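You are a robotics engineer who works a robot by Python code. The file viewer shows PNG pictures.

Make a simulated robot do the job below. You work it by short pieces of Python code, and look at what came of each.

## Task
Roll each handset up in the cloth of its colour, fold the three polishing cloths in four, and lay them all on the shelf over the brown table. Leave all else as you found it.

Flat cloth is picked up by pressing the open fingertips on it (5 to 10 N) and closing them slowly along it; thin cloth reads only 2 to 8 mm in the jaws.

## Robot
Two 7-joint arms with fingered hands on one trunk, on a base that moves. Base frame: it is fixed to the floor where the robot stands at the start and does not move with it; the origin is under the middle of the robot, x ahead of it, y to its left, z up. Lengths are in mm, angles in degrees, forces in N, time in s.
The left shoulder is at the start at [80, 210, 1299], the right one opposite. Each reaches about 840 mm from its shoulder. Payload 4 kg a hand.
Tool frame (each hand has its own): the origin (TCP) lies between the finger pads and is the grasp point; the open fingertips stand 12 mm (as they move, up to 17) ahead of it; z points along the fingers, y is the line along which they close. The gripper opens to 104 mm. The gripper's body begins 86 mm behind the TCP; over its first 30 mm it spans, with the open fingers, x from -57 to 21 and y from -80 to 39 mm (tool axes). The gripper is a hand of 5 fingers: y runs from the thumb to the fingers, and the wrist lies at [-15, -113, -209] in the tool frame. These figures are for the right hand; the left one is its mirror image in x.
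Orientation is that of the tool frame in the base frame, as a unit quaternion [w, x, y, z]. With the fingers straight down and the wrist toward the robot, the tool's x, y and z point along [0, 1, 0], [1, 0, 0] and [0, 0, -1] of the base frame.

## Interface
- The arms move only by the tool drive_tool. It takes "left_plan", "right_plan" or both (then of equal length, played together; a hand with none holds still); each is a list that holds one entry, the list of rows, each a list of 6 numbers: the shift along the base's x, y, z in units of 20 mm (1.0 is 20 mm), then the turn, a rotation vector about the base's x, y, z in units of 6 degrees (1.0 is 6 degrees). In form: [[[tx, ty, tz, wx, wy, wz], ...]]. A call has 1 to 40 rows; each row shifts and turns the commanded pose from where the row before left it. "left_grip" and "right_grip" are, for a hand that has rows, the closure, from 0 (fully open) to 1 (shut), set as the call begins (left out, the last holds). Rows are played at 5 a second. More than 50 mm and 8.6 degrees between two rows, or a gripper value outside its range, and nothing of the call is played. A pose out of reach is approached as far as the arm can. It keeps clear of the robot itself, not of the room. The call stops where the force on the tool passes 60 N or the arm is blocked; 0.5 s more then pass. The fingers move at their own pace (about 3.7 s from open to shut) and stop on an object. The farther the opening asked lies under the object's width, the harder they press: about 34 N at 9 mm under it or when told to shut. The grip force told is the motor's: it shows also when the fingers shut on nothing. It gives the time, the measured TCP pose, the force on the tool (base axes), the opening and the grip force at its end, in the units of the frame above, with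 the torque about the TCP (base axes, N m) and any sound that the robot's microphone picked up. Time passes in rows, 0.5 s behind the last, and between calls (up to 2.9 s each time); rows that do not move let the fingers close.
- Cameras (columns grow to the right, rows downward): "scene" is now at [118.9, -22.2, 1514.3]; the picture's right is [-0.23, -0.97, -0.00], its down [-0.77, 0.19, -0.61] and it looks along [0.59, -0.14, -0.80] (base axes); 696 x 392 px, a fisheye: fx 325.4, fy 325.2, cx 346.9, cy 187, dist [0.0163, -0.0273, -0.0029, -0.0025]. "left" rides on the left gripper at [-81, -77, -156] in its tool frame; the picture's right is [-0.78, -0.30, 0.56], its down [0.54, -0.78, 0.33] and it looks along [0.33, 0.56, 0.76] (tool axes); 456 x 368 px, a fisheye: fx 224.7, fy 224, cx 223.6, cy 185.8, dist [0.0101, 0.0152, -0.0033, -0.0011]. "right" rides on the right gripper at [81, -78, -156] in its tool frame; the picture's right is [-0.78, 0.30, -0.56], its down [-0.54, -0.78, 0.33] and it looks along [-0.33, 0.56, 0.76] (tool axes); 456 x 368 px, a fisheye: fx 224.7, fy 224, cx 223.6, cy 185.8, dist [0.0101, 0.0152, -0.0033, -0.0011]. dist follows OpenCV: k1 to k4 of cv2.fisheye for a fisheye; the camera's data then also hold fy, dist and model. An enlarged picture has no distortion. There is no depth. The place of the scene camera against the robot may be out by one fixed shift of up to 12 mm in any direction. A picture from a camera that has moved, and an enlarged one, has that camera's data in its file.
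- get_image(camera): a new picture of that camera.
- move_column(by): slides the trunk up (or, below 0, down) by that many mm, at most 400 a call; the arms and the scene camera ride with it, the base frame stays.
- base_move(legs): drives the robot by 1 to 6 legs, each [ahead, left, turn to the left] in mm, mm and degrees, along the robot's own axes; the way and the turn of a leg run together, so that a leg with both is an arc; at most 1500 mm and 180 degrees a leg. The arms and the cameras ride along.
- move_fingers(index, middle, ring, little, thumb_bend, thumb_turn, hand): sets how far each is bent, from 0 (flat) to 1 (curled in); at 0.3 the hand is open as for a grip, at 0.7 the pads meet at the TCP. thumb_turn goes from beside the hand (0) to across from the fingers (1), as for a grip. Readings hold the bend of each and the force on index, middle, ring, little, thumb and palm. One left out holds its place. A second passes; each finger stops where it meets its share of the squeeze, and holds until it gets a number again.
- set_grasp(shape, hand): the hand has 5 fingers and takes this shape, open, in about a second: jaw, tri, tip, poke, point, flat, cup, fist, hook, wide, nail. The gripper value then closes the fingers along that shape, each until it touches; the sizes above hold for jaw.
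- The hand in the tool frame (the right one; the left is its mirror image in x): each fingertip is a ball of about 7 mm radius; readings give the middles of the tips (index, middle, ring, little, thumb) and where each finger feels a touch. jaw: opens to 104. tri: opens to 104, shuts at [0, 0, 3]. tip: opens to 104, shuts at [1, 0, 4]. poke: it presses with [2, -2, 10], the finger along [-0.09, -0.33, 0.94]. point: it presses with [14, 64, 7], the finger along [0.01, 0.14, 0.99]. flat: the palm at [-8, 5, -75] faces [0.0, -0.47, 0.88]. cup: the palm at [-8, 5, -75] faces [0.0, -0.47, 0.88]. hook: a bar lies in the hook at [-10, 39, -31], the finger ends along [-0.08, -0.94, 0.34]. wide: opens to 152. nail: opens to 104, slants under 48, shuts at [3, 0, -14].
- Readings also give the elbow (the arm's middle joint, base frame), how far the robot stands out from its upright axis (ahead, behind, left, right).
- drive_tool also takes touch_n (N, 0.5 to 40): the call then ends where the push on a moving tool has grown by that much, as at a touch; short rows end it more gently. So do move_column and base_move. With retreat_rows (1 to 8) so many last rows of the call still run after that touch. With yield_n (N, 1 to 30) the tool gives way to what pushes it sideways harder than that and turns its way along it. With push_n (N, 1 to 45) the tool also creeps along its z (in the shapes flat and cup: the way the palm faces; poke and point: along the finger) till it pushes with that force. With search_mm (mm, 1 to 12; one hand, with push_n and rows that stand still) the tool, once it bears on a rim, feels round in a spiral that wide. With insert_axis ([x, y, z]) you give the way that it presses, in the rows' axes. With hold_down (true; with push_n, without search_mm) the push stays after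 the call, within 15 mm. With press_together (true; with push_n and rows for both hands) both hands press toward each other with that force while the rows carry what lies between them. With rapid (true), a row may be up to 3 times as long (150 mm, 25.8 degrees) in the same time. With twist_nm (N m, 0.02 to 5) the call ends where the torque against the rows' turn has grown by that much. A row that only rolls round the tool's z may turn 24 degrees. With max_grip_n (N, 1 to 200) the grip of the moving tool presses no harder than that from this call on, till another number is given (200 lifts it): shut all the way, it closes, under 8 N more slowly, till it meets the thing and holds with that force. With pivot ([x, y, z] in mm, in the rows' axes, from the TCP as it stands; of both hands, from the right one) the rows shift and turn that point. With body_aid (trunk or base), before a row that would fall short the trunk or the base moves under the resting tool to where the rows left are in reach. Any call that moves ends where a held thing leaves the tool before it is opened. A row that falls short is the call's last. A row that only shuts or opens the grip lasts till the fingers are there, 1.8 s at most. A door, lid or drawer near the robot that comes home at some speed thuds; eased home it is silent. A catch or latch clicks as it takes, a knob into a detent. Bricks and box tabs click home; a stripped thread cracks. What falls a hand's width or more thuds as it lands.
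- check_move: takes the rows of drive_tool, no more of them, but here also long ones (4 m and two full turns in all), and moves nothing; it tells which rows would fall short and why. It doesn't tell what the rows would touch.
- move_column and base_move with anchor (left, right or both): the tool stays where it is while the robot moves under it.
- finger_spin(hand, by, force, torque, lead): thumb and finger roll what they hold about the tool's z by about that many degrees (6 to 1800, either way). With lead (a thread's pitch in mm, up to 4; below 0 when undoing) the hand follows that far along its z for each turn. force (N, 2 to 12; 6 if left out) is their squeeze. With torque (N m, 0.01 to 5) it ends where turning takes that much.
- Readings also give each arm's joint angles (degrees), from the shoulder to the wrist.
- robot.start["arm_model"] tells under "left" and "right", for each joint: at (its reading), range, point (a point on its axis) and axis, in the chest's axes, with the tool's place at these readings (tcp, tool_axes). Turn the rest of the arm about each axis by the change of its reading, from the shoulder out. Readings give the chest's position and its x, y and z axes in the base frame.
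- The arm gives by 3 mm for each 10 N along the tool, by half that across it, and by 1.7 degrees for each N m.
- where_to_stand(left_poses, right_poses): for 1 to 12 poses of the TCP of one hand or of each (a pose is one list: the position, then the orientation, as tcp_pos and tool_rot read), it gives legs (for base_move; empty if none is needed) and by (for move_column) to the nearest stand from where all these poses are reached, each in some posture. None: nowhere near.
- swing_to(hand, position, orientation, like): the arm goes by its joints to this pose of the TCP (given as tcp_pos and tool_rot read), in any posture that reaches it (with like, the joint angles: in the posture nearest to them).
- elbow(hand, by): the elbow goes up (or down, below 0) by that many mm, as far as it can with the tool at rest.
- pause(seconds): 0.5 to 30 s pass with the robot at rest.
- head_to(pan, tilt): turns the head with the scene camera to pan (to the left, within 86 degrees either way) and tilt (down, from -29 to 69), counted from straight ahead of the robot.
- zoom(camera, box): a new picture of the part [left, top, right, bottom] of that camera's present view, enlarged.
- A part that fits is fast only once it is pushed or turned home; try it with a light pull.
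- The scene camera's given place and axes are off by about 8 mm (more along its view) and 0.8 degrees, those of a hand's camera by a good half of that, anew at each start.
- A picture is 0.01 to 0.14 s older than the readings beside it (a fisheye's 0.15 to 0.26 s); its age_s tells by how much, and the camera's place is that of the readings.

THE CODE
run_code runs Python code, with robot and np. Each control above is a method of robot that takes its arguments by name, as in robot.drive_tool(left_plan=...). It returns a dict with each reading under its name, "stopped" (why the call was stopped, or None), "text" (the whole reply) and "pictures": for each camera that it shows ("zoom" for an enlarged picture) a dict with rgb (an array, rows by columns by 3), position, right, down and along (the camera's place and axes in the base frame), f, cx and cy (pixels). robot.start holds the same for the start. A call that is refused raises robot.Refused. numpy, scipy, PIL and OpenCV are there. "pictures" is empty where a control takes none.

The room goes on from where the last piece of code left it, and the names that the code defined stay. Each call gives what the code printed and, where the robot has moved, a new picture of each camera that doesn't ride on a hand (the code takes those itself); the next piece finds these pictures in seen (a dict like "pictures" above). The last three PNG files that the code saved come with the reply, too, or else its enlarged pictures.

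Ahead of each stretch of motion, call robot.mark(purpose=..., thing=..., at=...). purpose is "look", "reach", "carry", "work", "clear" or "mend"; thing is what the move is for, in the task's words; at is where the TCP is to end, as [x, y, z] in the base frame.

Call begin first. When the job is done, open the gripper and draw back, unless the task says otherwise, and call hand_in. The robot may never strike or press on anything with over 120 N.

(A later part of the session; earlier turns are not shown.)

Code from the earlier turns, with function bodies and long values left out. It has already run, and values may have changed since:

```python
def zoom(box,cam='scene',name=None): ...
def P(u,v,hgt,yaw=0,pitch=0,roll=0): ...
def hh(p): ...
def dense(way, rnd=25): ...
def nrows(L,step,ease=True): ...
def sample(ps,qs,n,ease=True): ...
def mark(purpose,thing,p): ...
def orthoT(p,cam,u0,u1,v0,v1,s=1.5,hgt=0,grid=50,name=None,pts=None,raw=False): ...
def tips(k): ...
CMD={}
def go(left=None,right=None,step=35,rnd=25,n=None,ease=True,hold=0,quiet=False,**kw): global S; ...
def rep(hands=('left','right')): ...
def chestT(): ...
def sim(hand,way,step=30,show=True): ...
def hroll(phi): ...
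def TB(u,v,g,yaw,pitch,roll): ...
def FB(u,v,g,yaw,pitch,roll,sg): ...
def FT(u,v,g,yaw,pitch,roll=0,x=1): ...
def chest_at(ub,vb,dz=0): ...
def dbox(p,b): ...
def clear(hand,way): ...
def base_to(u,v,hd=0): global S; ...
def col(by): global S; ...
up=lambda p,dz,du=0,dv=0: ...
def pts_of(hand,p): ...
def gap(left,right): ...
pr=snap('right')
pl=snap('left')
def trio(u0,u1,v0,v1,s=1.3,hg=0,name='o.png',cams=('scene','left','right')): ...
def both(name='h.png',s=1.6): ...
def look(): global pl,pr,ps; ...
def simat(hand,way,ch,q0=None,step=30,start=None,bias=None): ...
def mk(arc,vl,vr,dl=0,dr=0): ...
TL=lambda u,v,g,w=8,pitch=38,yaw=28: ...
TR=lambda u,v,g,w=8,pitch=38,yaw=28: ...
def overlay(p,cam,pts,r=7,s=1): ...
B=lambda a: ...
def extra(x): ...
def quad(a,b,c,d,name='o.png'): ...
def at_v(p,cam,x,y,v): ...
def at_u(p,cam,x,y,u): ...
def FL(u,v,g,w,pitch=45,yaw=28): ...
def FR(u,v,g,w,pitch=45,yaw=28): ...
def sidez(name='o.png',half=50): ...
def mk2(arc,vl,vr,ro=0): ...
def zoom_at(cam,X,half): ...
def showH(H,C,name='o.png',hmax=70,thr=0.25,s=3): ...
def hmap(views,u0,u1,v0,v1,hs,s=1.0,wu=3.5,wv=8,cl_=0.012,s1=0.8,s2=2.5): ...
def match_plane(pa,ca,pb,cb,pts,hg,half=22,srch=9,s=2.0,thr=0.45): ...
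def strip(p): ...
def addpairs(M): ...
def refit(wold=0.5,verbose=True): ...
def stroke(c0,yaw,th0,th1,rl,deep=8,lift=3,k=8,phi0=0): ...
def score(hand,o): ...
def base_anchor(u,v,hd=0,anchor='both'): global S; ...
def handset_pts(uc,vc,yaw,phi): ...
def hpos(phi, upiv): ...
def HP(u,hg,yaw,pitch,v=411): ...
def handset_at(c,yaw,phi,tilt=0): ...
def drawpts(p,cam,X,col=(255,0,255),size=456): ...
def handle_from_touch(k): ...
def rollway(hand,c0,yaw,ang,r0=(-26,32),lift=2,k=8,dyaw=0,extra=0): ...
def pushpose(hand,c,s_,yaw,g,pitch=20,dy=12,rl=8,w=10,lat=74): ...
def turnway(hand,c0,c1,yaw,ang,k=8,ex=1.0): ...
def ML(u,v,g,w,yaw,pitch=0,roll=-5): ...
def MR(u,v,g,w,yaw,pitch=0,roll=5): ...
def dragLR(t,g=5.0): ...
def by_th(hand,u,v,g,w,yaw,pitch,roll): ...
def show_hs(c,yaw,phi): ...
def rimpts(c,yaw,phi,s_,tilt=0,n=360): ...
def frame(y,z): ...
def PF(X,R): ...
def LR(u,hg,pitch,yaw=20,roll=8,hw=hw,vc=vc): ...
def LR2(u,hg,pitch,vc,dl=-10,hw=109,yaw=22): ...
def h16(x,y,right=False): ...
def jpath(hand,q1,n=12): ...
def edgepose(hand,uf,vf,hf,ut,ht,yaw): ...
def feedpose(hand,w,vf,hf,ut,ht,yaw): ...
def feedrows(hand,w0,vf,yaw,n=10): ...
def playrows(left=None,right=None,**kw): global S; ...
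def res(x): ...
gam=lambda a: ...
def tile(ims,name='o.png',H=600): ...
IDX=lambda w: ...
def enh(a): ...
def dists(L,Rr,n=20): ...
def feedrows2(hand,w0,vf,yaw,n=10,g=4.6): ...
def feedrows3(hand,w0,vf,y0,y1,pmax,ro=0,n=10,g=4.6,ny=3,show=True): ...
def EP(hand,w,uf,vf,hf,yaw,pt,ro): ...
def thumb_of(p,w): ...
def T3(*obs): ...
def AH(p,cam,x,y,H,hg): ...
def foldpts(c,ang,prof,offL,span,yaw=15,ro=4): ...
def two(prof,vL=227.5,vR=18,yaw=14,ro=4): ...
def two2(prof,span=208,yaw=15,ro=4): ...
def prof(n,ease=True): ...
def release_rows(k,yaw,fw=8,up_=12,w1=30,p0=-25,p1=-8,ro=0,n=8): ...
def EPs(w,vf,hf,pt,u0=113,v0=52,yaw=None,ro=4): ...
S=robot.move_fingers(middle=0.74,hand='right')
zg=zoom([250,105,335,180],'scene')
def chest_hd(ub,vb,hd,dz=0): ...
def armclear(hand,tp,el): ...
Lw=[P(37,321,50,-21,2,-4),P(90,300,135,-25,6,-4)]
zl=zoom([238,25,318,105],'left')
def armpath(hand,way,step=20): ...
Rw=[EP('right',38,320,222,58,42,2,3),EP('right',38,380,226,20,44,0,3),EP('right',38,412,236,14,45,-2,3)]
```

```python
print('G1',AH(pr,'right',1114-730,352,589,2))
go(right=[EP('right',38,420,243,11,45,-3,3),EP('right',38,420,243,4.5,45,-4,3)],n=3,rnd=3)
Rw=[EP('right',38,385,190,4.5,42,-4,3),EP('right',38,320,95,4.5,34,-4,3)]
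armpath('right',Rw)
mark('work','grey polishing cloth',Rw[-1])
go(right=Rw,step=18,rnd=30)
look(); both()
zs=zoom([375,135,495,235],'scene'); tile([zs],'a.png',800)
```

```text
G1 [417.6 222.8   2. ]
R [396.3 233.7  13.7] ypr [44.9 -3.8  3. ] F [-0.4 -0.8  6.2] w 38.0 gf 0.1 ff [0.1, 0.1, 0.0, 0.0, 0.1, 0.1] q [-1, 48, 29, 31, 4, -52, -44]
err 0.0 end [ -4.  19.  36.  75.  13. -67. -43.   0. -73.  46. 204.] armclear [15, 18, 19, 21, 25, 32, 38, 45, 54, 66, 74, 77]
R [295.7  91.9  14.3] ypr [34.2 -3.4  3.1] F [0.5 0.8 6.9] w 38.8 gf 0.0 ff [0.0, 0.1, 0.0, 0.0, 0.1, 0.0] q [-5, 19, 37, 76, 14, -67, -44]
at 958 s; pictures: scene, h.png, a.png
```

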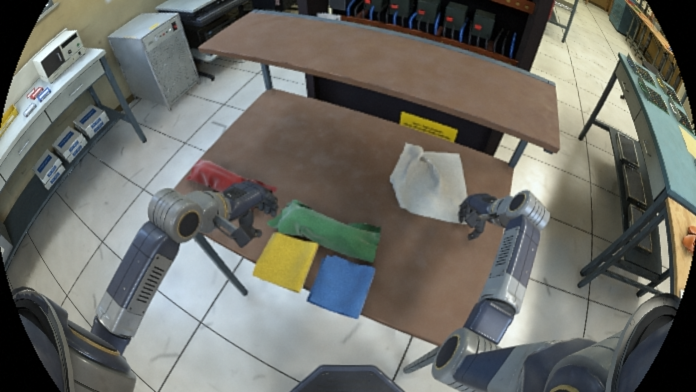

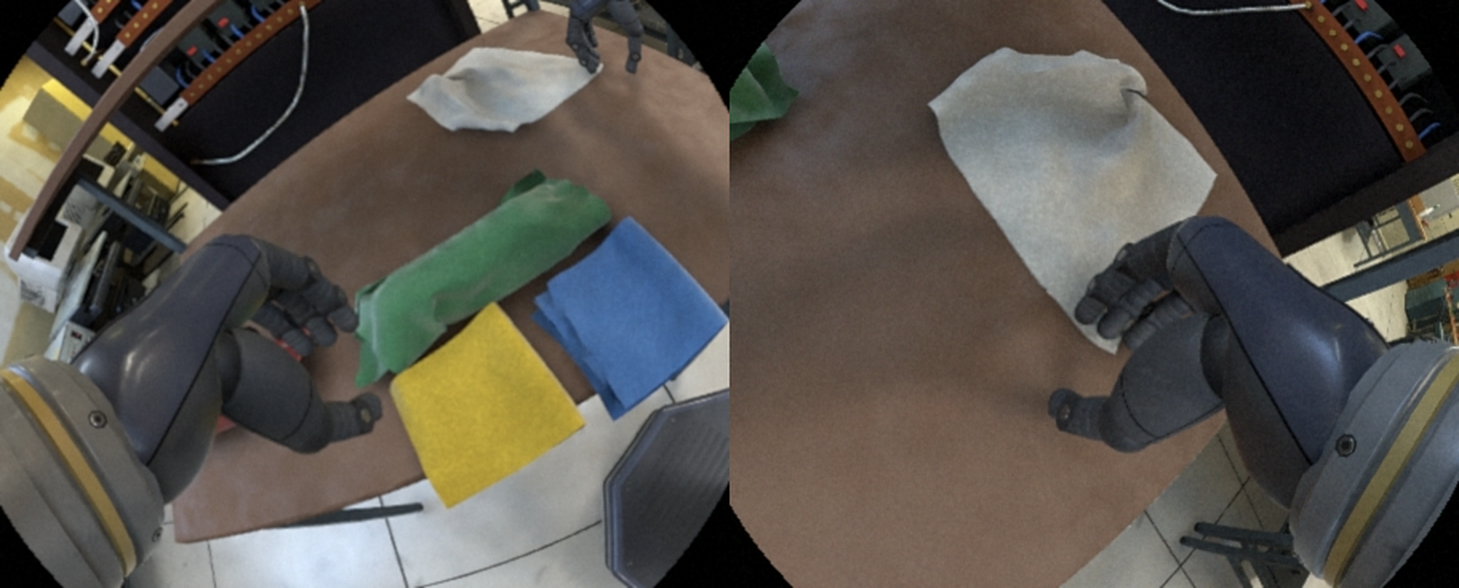

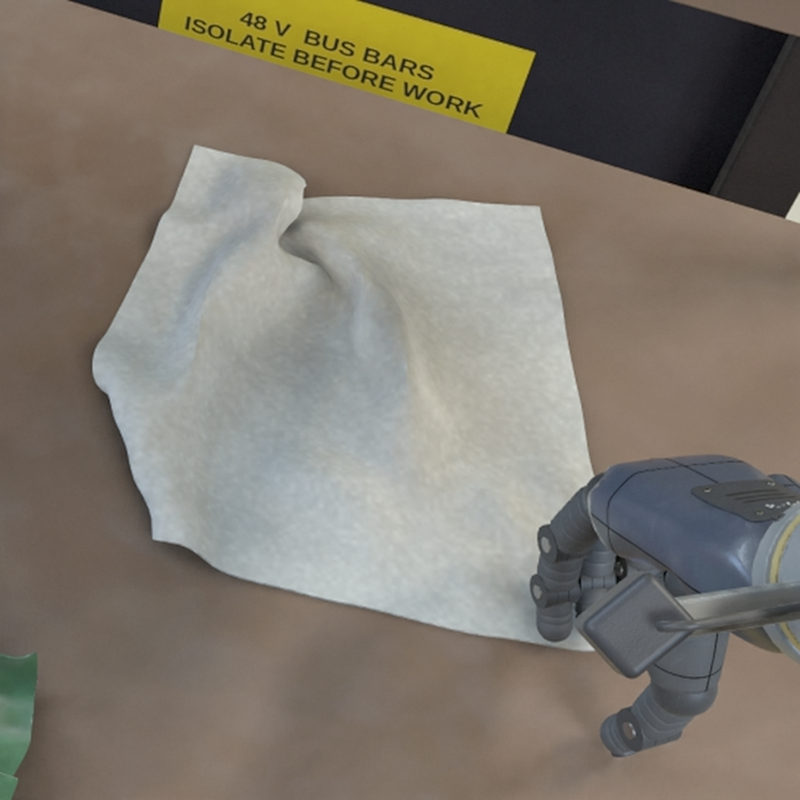

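```python
zl=zoom([245,10,345,110],'left'); zr=zoom([110,10,230,130],'right'); tile([zl,zr],'a.png',750)
orthoT(zs,'scene',260,590,40,400,s=2.5,name='o.png',grid=25,hgt=2)
```

```text
at 958 s; pictures: a.png, o.png
```

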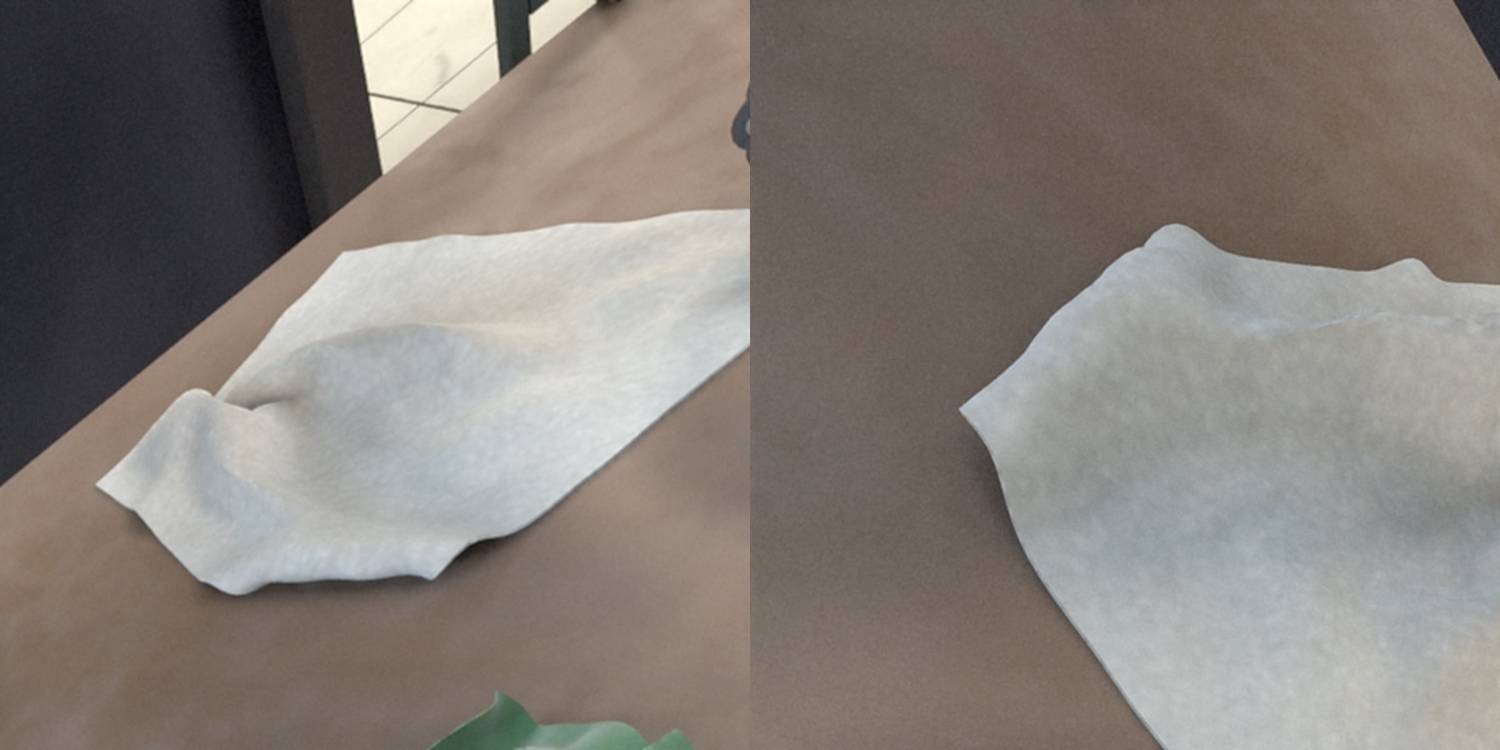

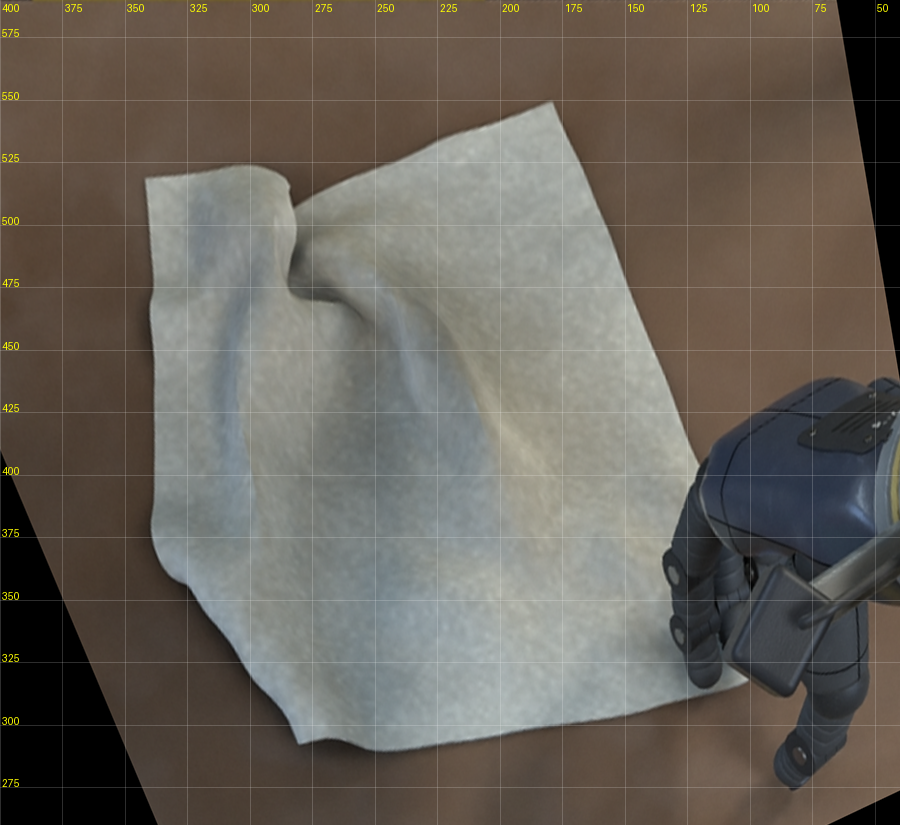

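```python
Rw=[EP('right',38,265,48,4.5,28,-4,3),EP('right',38,212,18,4.5,22,-4,3)]
armpath('right',Rw)
mark('work','grey polishing cloth',Rw[-1])
go(right=Rw,step=20,rnd=30)
look(); both()
zs=zoom([375,160,505,280],'scene')
orthoT(zs,'scene',150,500,-30,330,s=2.5,name='o.png',grid=25,hgt=2)
```

```text
err 0.0 end [  -9.   -9.   37.   98.   23.  -63.  -28.    0. -197.  -30.  200.] armclear [77, 84, 97, 111, 126, 142, 158, 175, 187, 193]
R [187.4  20.5  13.8] ypr [21.8 -3.3  2.7] F [1.2 1.6 8.6] w 38.8 gf 0.2 ff [0.0, 0.1, 0.0, 0.0, 0.1, 0.0] q [-8, -9, 36, 99, 23, -62, -27]
at 960 s; pictures: scene, h.png, o.png
```

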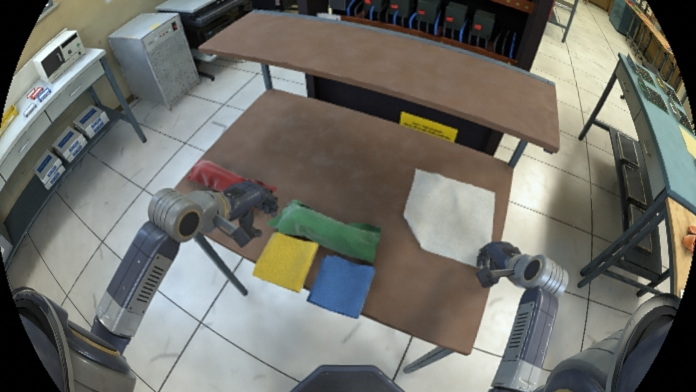

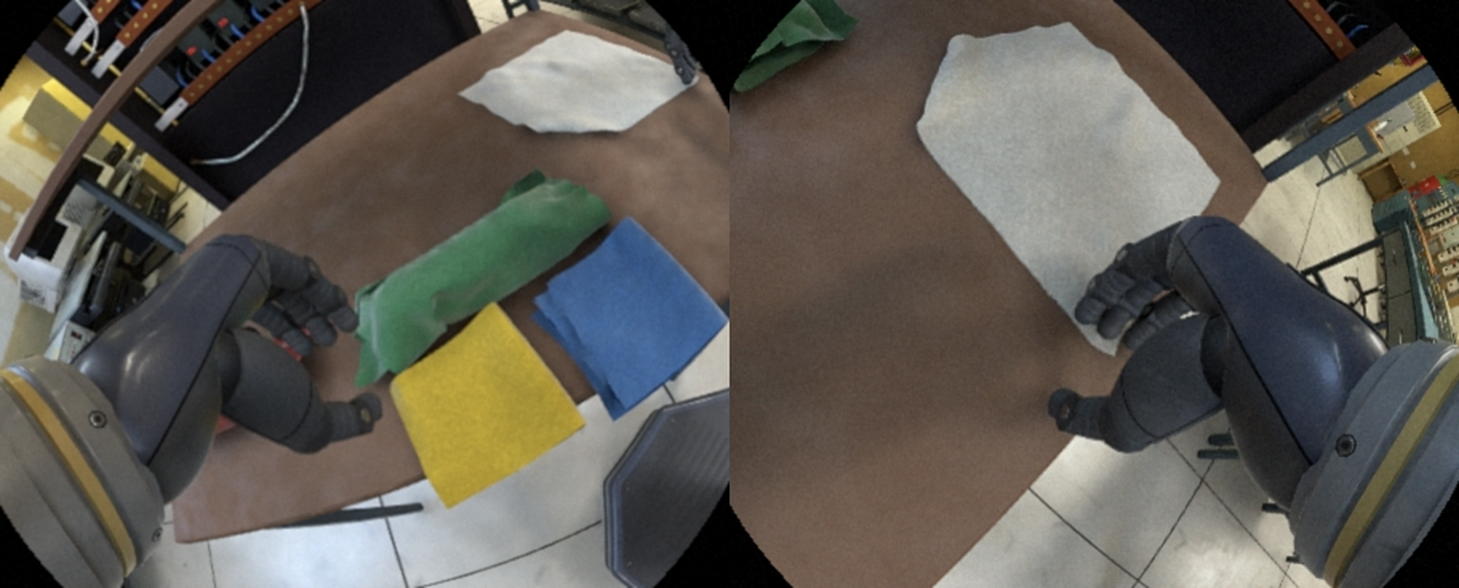

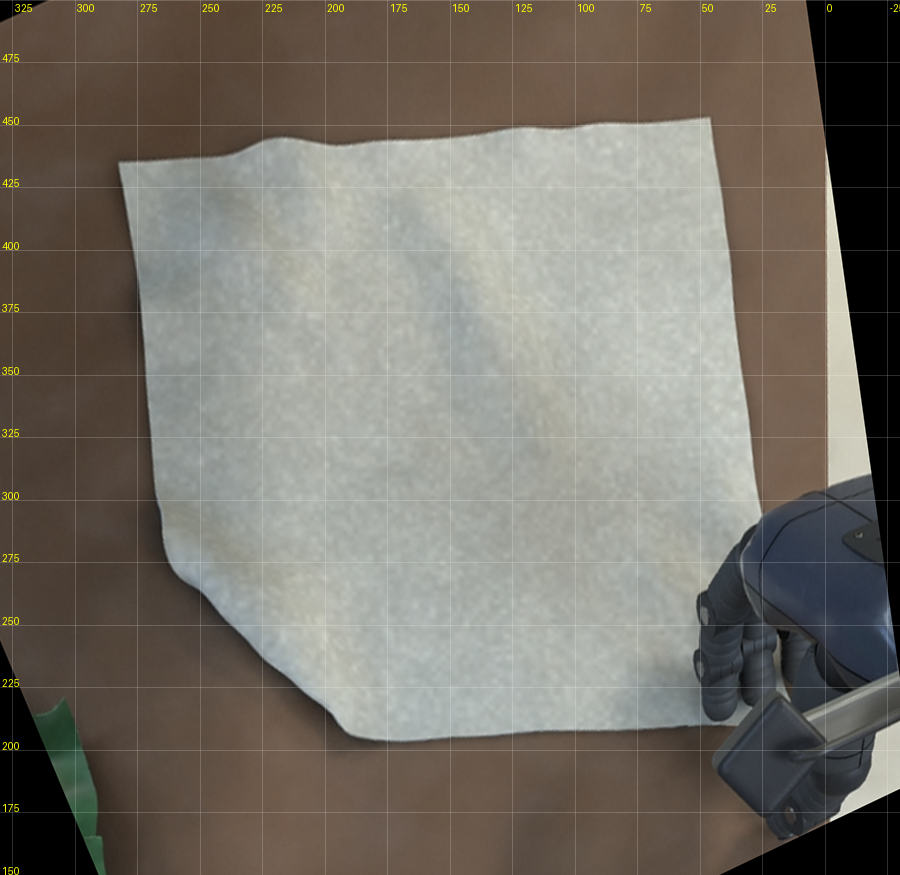

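```python
Rw=[EP('right',38,216,24,22,22,-4,3),EP('right',38,270,120,32,25,-4,3),EP('right',38,296,155,16,25,-5,3),EP('right',38,296,155,4.5,25,-5,3)]
R2=[EP('right',38,372,78,4.5,22,-5,3)]
armpath('right',Rw+R2)
mark('reach','grey polishing cloth',Rw[-1])
go(right=Rw,step=26,rnd=12)
mark('work','grey polishing cloth',R2[-1])
go(right=R2,step=14)
look(); both()
zs=zoom([375,150,515,280],'scene')
orthoT(zs,'scene',150,530,-60,330,s=2.3,name='o.png',grid=25,hgt=2)
```

```text
err 0.0 end [  1.  27.  33.  65.   4. -62. -32.   0. -33.  55. 219.] armclear [193, 188, 178, 166, 156, 146, 136, 126, 116, 106, 102, 97, 86, 75, 64, 52, 44, 40]
R [269.3 155.7  13.7] ypr [25.  -4.7  2.8] F [0.1 0.3 6.4] w 39.1 gf 0.0 ff [0.0, 0.0, 0.0, 0.0, 0.0, 0.0] q [-17, 14, 32, 81, 4, -62, -16]
R [346.3  81.1  14.3] ypr [22.3 -4.5  2.9] F [-1.8  1.5  6.4] w 38.4 gf 0.1 ff [0.0, 0.1, 0.0, 0.0, 0.1, 0.0] q [0, 27, 34, 66, 4, -62, -32]
at 965 s; pictures: scene, h.png, o.png
```

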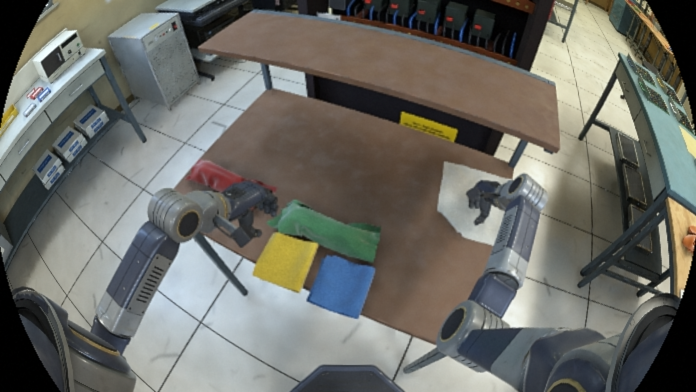

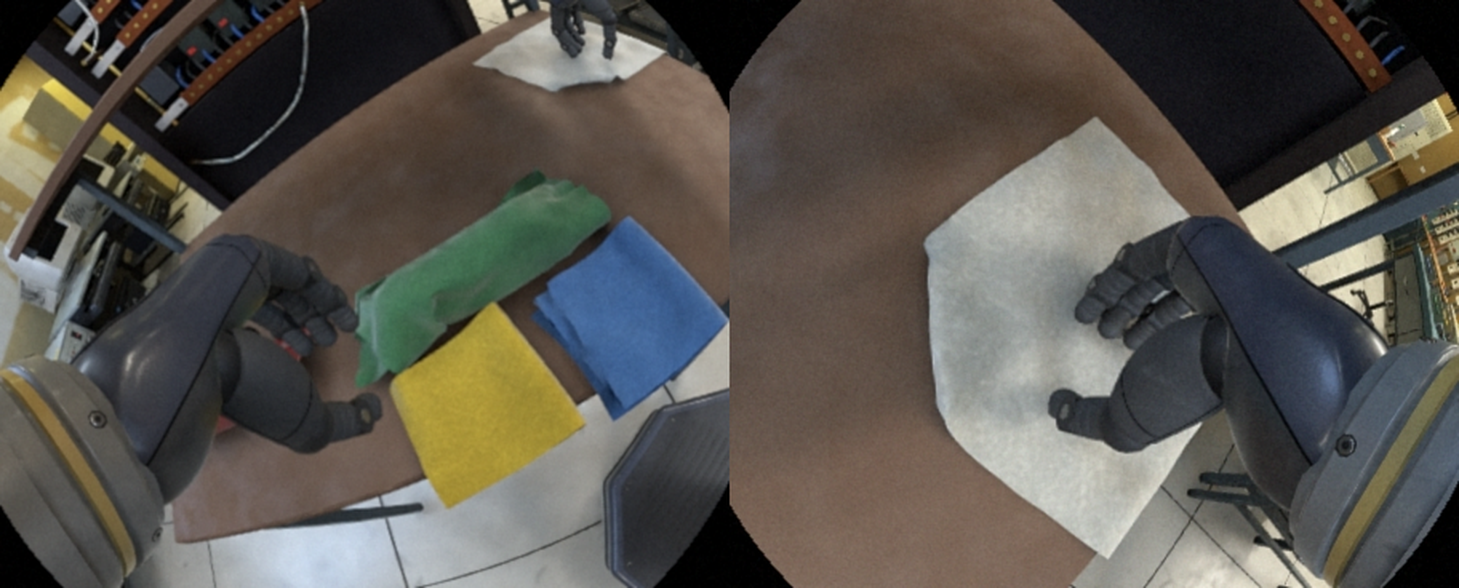

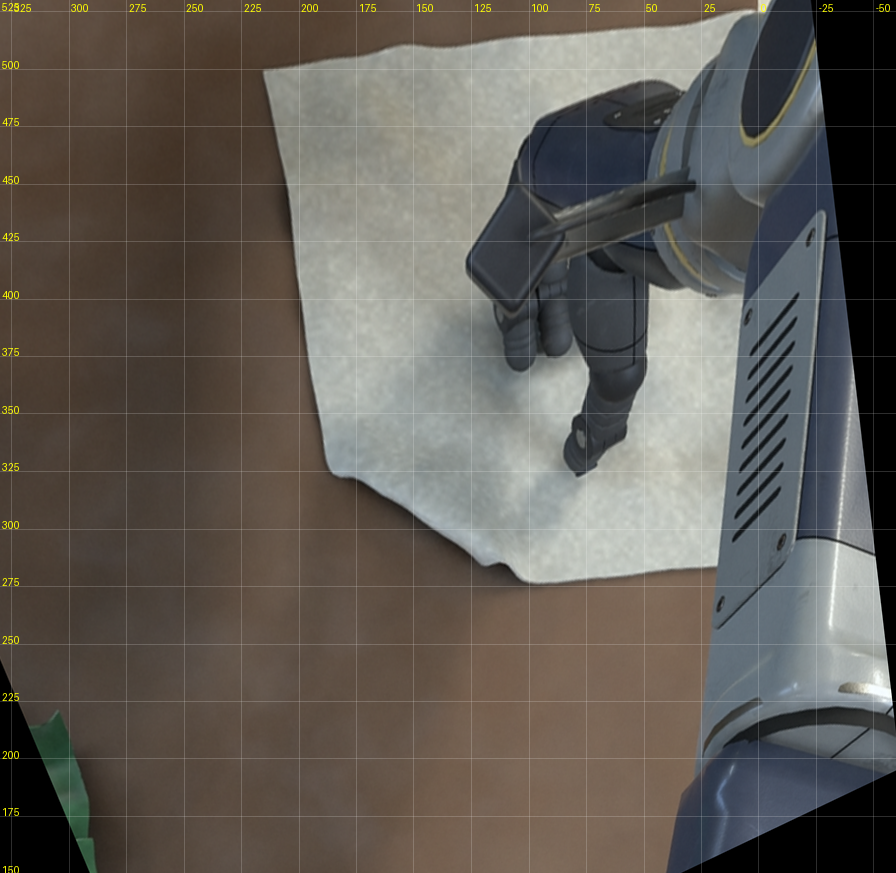

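```python
print('G1',AH(pr,'right',1109-730,557,589,0),'G3',AH(pr,'right',1096-730,117,589,2),'fold',AH(pr,'right',924-730,243,589,4),AH(pr,'right',945-730,428,589,3))
Rw=[EP('right',38,300,110,4.5,18,-5,3),EP('right',38,200,128,4.5,14,-5,3)]
armpath('right',Rw)
o=simat('right',[Rw[-1],EP('right',38,7,132,4.5,14,-5,3)],chest_hd(-420,130,0),start=Rw[-1]); print(o[0].round(),o[-1].round())
mark('work','grey polishing cloth',EP('right',38,7,132,4.5,14,-5,3))
go(right=Rw,step=20,rnd=40)
base_anchor(-420,130,0,anchor='right')
rep(); look(); both()
```

```text
G1 [281.6 -15.3   0. ] G3 [497.  208.3   2. ] fold [319.3 178.7   4. ] [271.2 101.5   3. ]
err 0.0 end [ -25.   -8.   25.   99.   -1.  -60.   14.    0. -183.  -45.  198.] armclear [40, 48, 65, 80, 96, 112, 130, 148, 166, 184, 197, 204]
[ -32.   36.   22.   51.  -10.  -52.    1.    0. -205.   11.  238.] [ -52.    1.   17.   92.  -10.  -62.   25.    0. -350.  -85.  193.]
R [175.  133.8  14.2] ypr [14.  -4.5  2.8] F [ 3.1 -0.7  8.3] w 38.8 gf 0.0 ff [0.0, 0.0, 0.0, 0.0, 0.1, 0.0] q [-24, -8, 23, 100, -1, -60, 14]
base None [-414.7  132.3   -0.6] None
L [ 44.4 297.6 133.8] ypr [-25.5   5.4  -4.2] F [ 1.8  0.3 -1. ] w 38.0 gf 0.0 ff [0.0, 0.1, 0.1, 0.0, 0.0, 0.1] q [-101, -38, 84, 109, 40, -59, 3]
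R [176.  132.1  14.7] ypr [13.6 -4.6  2.8] F [-1.  -1.4  9.2] w 38.4 gf 0.1 ff [0.1, 0.0, 0.1, 0.0, 0.0, 0.0] q [-30, 35, 17, 51, -8, -53, 3]
at 972 s; pictures: scene, h.png
```

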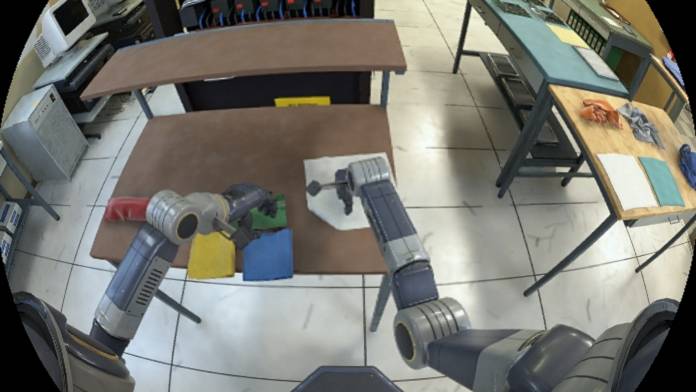

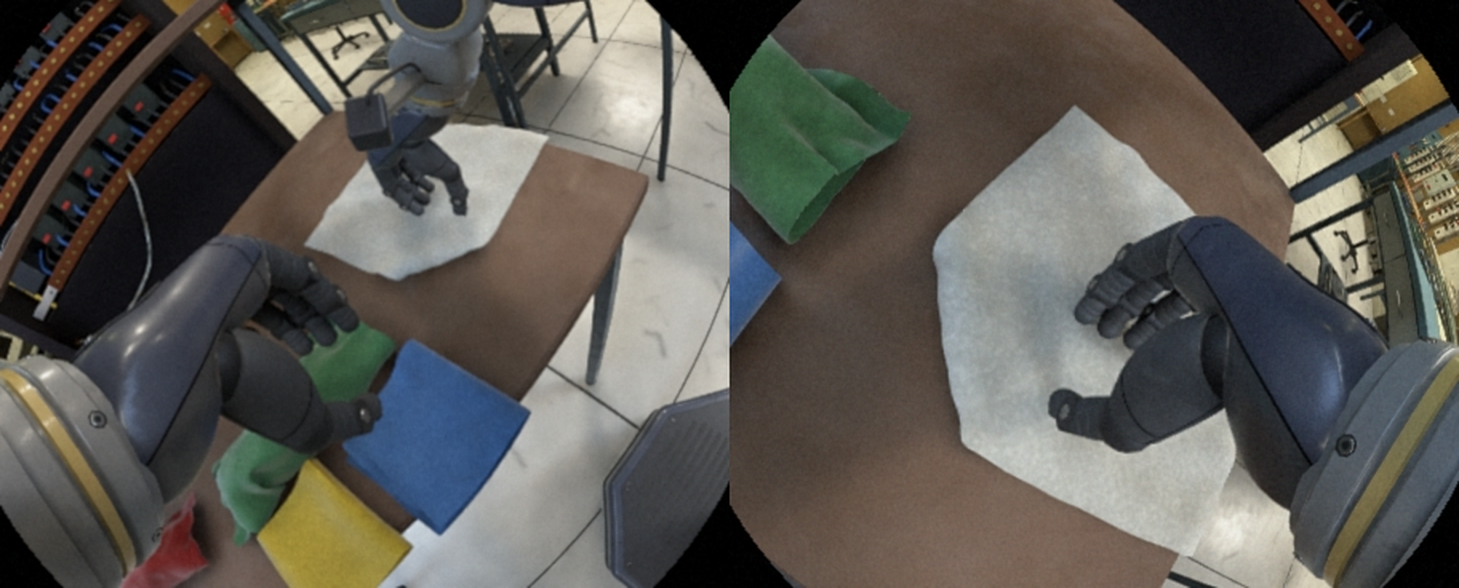

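```python
print('G1',AH(pr,'right',1188-730,557,589,0),AH(pl,'left',549,136,589,0),'G3',AH(pr,'right',1074-730,105,589,2),'fold',AH(pr,'right',933-730,250,589,4),AH(pr,'right',963-730,443,589,3))
Rw=[EP('right',38,120,134,4.8,15,-5,3),EP('right',38,12,134,4.8,15,-5,3)]
Lw=[P(20,345,115,-35,14,-4)]
sim('right',Rw); sim('left',Lw); gap(Lw,Rw); gap([CMD['left']],Rw)
```

```text
G1 [121.4 -13.5   0. ] [124.2 -21.7   0. ] G3 [335.3 253.9   2. ] fold [165.1 227.    4. ] [104.9 153.    3. ]
end [-47.   2.  12.  91.  -9. -62.  22.   0.] min [-47.   2.  12.  51.  -9. -62.   3.   0.] max [-29.  36.  17.  91.  -7. -53.  22.   0.] elbow [-347.6  -79.5  192.3]
end [-82. -45.  72. 105.  69. -43. -31.   0.] min [-102.  -45.   72.  105.   40.  -59.  -31.    0.] max [-82. -38.  85. 108.  69. -43.   3.   0.] elbow [-379.8  555.4  282.5]
hand gap min 62 at 0 end 131
hand gap min 60 at 4 end 92
at 972 s; pictures: none, as the robot has not moved
```

```python
Rw=[EP('right',38,130,136,4.8,8,-5,3),EP('right',38,10,136,4.8,8,-5,3)]
sim('right',Rw); gap([CMD['left']],Rw)
go(right=Rw,step=20,rnd=30)
look(); both()
```

```text
end [-50.   3.  12.  91. -15. -64.  33.   0.] min [-50.   3.  12.  51. -15. -64.   3.   0.] max [-29.  36.  17.  91.  -8. -53.  33.   0.] elbow [-344.7  -76.8  192.2]
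hand gap min 52 at 8 end 83
R [-16.1 143.6  14.2] ypr [ 8.3 -4.5  2.8] F [ 1.9 -1.2  4.9] w 38.8 gf 0.0 ff [0.1, 0.1, 0.1, 0.1, 0.1, 0.0] q [-49, 3, 10, 91, -15, -64, 34]
at 975 s; pictures: scene, h.png
```

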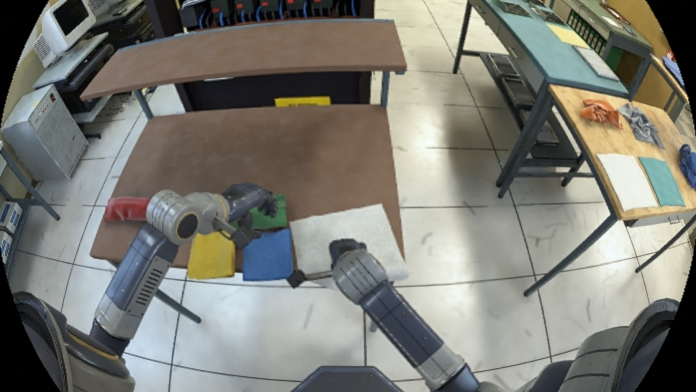

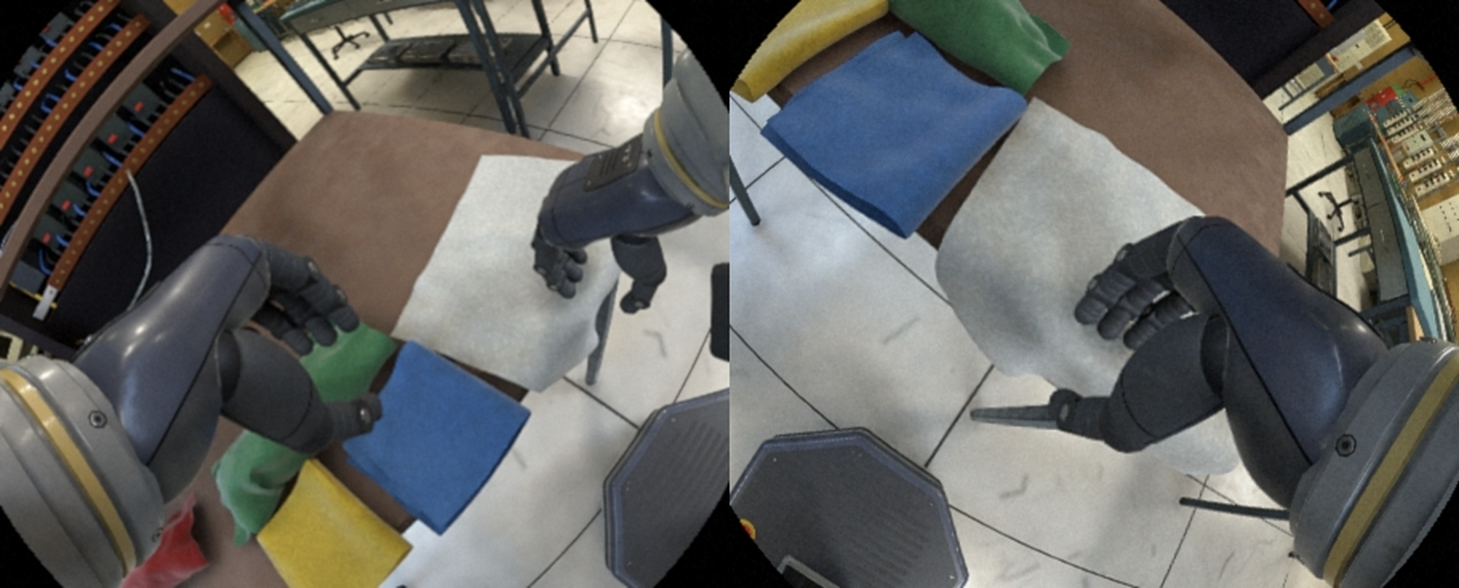

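```python
zl=zoom([290,160,410,280],'left'); zr=zoom([100,120,240,260],'right'); zs=zoom([275,235,365,320],'scene'); tile([zl,zr,zs],'b.png',600)
print('G3',AH(pr,'right',1033-730,97,589,2),AH(pl,'left',392,333,589,2),'G2',AH(pl,'left',481,155,589,2))
```

```text
G3 [126.8 275.2   2. ] [130.7 270.7   2. ] G2 [187.1  38.    2. ]
at 976 s; pictures: b.png
```

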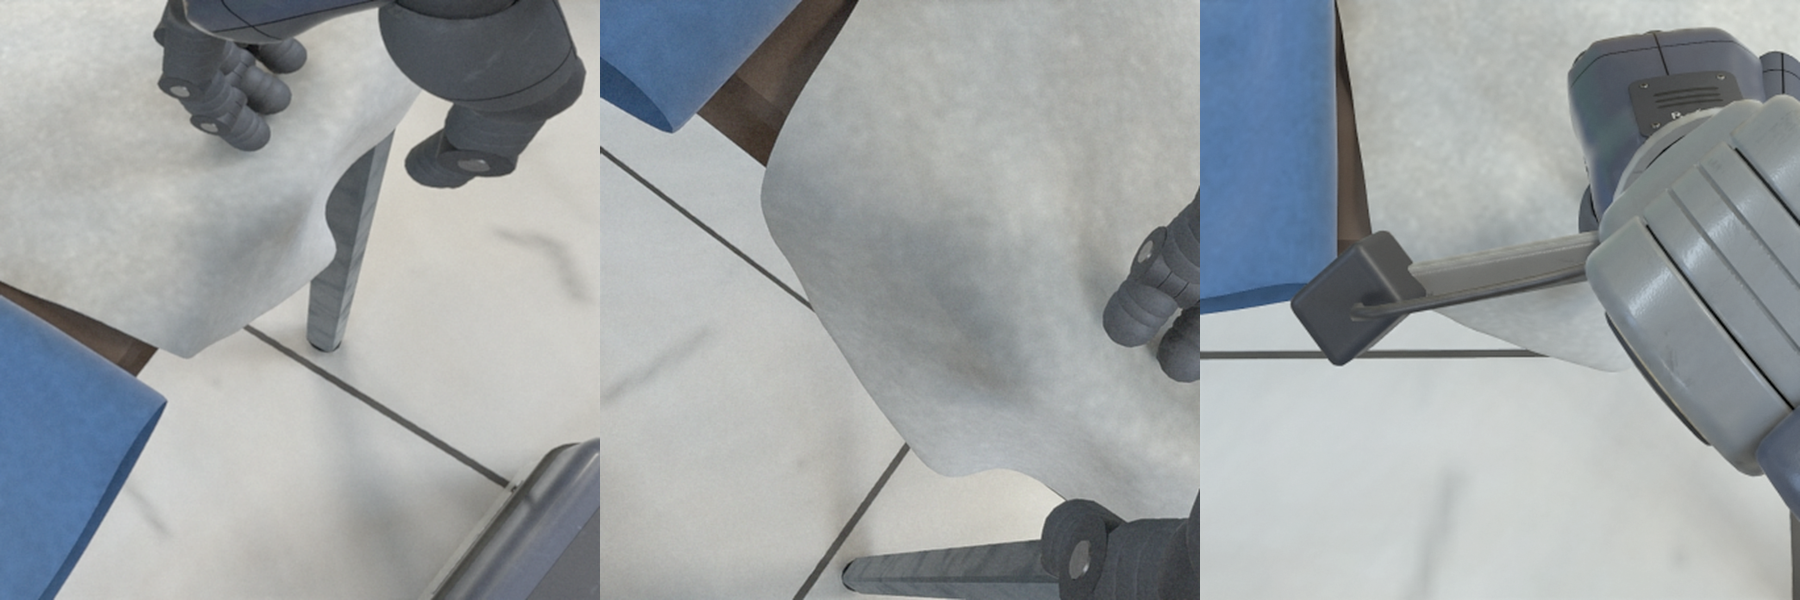

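```python
print(T3((zl,'left',190,358,600),(zr,'right',162,200,600)), T3((zl,'left',333,255,600),(zr,'right',347,477,600),(zs,'scene',420,372,600)))
print(T3((zl,'left',327,205,600),(zr,'right',400,468,600)))
for tp in [P(-110,300,10,-40,40,-4),P(-115,290,-30,-40,55,-4),P(-100,300,40,-45,30,-4)]:
    Lw=[P(-30,320,100,-32,15,-4),tp]
    sim('left',Lw); gap(Lw,[CMD['right']]); print(hh(tp[0]+tp[1].apply([-81,-77,-156])).round())
```

```text
(array([-17.3, 234.2, -10.2]), array([0.6, 0.6])) (array([-24.2, 154.2, -72.2]), array([1.3, 2.4, 1.1]))
(array([-12.1, 138. , -73.3]), array([3.1, 3.1]))
end [ -30.  -37.   30.   84.  127.  -52. -125.    0.] min [-102.  -53.   30.   84.   40.  -59. -125.    0.] max [-30. -37.  85. 113. 127. -14.   3.   0.] elbow [-507.6  435.7  263.9]
hand gap min 78 at 4 end 108
[-280.  351.   84.]
end [ -28.  -24.   34.   55.  134.  -77. -144.    0.] min [-102.  -56.   31.   55.   40.  -77. -144.    0.] max [-27. -24.  85. 113. 134. -10.   3.   0.] elbow [-460.5  400.3  224.9]
hand gap min 78 at 3 end 136
[-295.  350.   -1.]
end [ -47.  -45.   36.   97.  116.  -39. -103.    0.] min [-102.  -56.   36.   97.   40.  -59. -103.    0.] max [-47. -37.  85. 113. 116. -15.   3.   0.] elbow [-492.1  501.3  289.8]
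hand gap min 78 at 22 end 83
[-254.  355.  141.]
at 976 s; pictures: none, as the robot has not moved
```

```python
Rw=[EP('right',38,50,130,4.8,4,-3,3),EP('right',38,66,127,4.8,0,0,3),EP('right',38,88,124,4.8,-6,0,3)]
sim('right',Rw); gap([CMD['left']],Rw)
mark('work','grey polishing cloth',Rw[-1])
go(right=Rw,step=12,rnd=10)
look(); both()
```

```text
end [-46.  13.  13.  77. -26. -60.  46.   0.] min [-48.   3.  10.  77. -26. -64.  34.   0.] max [-46.  13.  13.  90. -15. -60.  46.   0.] elbow [-306.   -36.9  196.4]
hand gap min 57 at 30 end 57
R [ 62.9 139.1  12.6] ypr [-5.7  0.4  2.9] F [-0.1 -0.8  7.9] w 38.8 gf 0.0 ff [0.0, 0.0, 0.0, 0.0, 0.0, 0.0] q [-46, 13, 12, 78, -26, -61, 46]
at 979 s; pictures: scene, h.png
```

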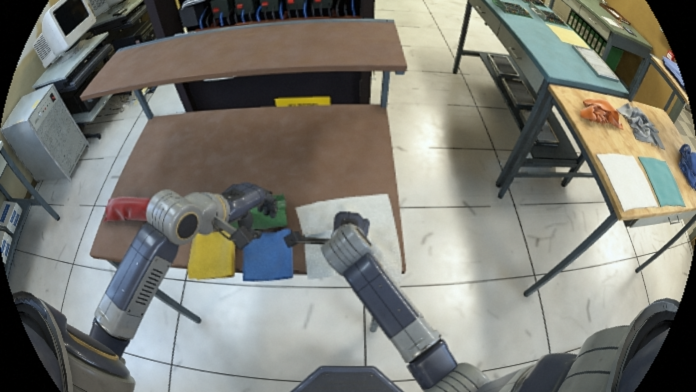

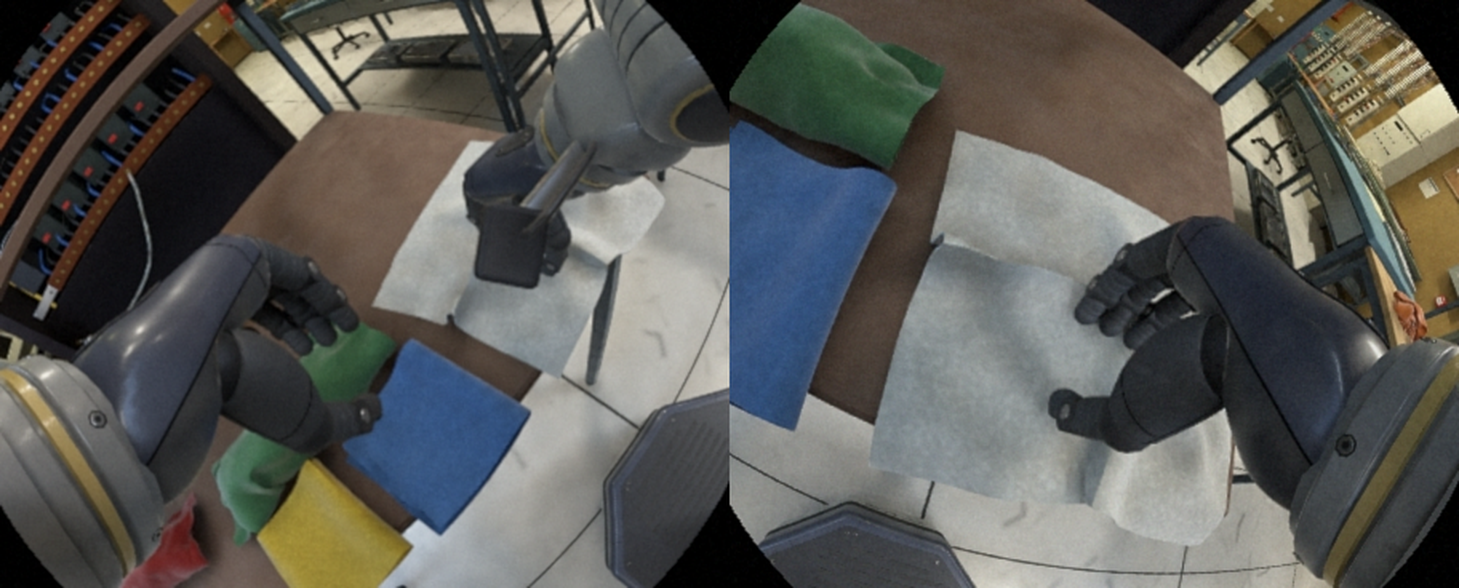

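```python
zl=zoom([280,90,430,240],'left'); zr=zoom([200,230,340,368],'right'); zs=zoom([285,180,425,300],'scene'); tile([zl,zr,zs],'b.png',600)
print('G0',T3((pl,'left',560,377,589),(pr,'right',869-730,463,589)),'G3',AH(pr,'right',957-730,130,589,2),'G2',AH(pl,'left',470,141,589,2))
```

```text
G0 (array([-21.3, 218.3,   0.1]), array([2., 2.])) G3 [173.  261.8   2. ] G2 [216.9  19.3   2. ]
at 979 s; pictures: b.png
```

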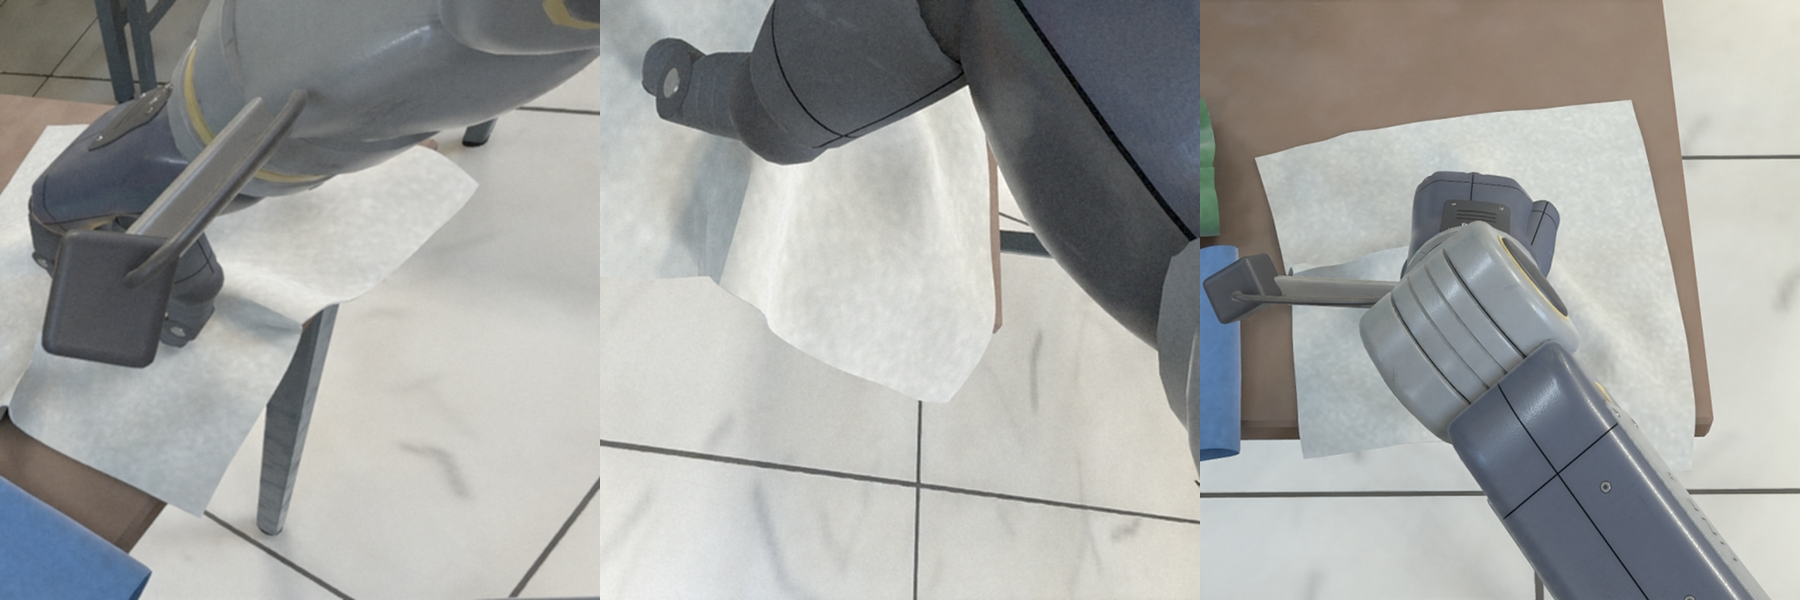

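```python
Rw=[EP('right',38,86,122,30,-4,2,3),EP('right',38,40,50,45,8,15,4),EP('right',38,12,14,28,14,24,4)]
Lw=[P(30,285,115,-22,10,-4),EP('left',38,25,240,65,16,18,4),EP('left',38,12,222,28,14,24,4)]
sim('right',Rw); sim('left',Lw); gap(Lw,Rw)
sim('left',Lw+[EP('left',-1,-8,222,8,14,36,4)]); sim('right',Rw+[EP('right',-1,-8,10,8,14,36,4)]);
```

```text
end [-43. -27.  18.  99. -15. -13.  30.   0.] min [-45. -27.  12.  77. -26. -61.  30.   0.] max [-43.  13.  18. 101. -15. -13.  46.   0.] elbow [-458.  -175.4  235.6]
end [-37. -25.  10.  99. -29. -16.  42.   0.] min [-102.  -38.   10.   99.  -29.  -59.    3.    0.] max [-37. -25.  85. 111.  40. -16.  42.   0.] elbow [-450.8  430.   228.1]
hand gap min 49 at 15 end 82
end [  9. -28. -14.  88. -48.  15.  40.   0.] min [-102.  -38.  -14.   88.  -49.  -59.    3.    0.] max [  9. -25.  85. 111.  40.  15.  48.   0.] elbow [-490.1  325.2  235.4]
end [-16. -27.   4.  88. -26.  13.  29.   0.] min [-45. -27.   4.  77. -26. -61.  29.   0.] max [-16.  13.  17. 101. -15.  13.  46.   0.] elbow [-487.2 -114.8  234.3]
at 979 s; pictures: none, as the robot has not moved
```

```python
mark('reach','grey polishing cloth',Rw[-1])
go(left=Lw,right=Rw,step=25,rnd=15)
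look(); both()
zs=zoom([285,180,425,300],'scene')
orthoT(zs,'scene',-60,260,-40,290,s=2.7,name='o.png',grid=25,hgt=1)
```

```text
L [-15.5 216.9  21.8] ypr [-14.   24.   -3.6] F [ 0.  -0.8 -0.6] w 38.0 gf 0.1 ff [0.1, 0.0, 0.0, 0.0, 0.0, 0.0] q [-35, -25, 9, 99, -30, -16, 41]
R [-16.   17.5  21.7] ypr [13.9 23.8  4. ] F [1.2 0.1 0.8] w 38.4 gf 0.1 ff [0.0, 0.1, 0.0, 0.0, 0.0, 0.0] q [-43, -28, 18, 99, -19, -13, 34]
at 981 s; pictures: scene, h.png, o.png
```

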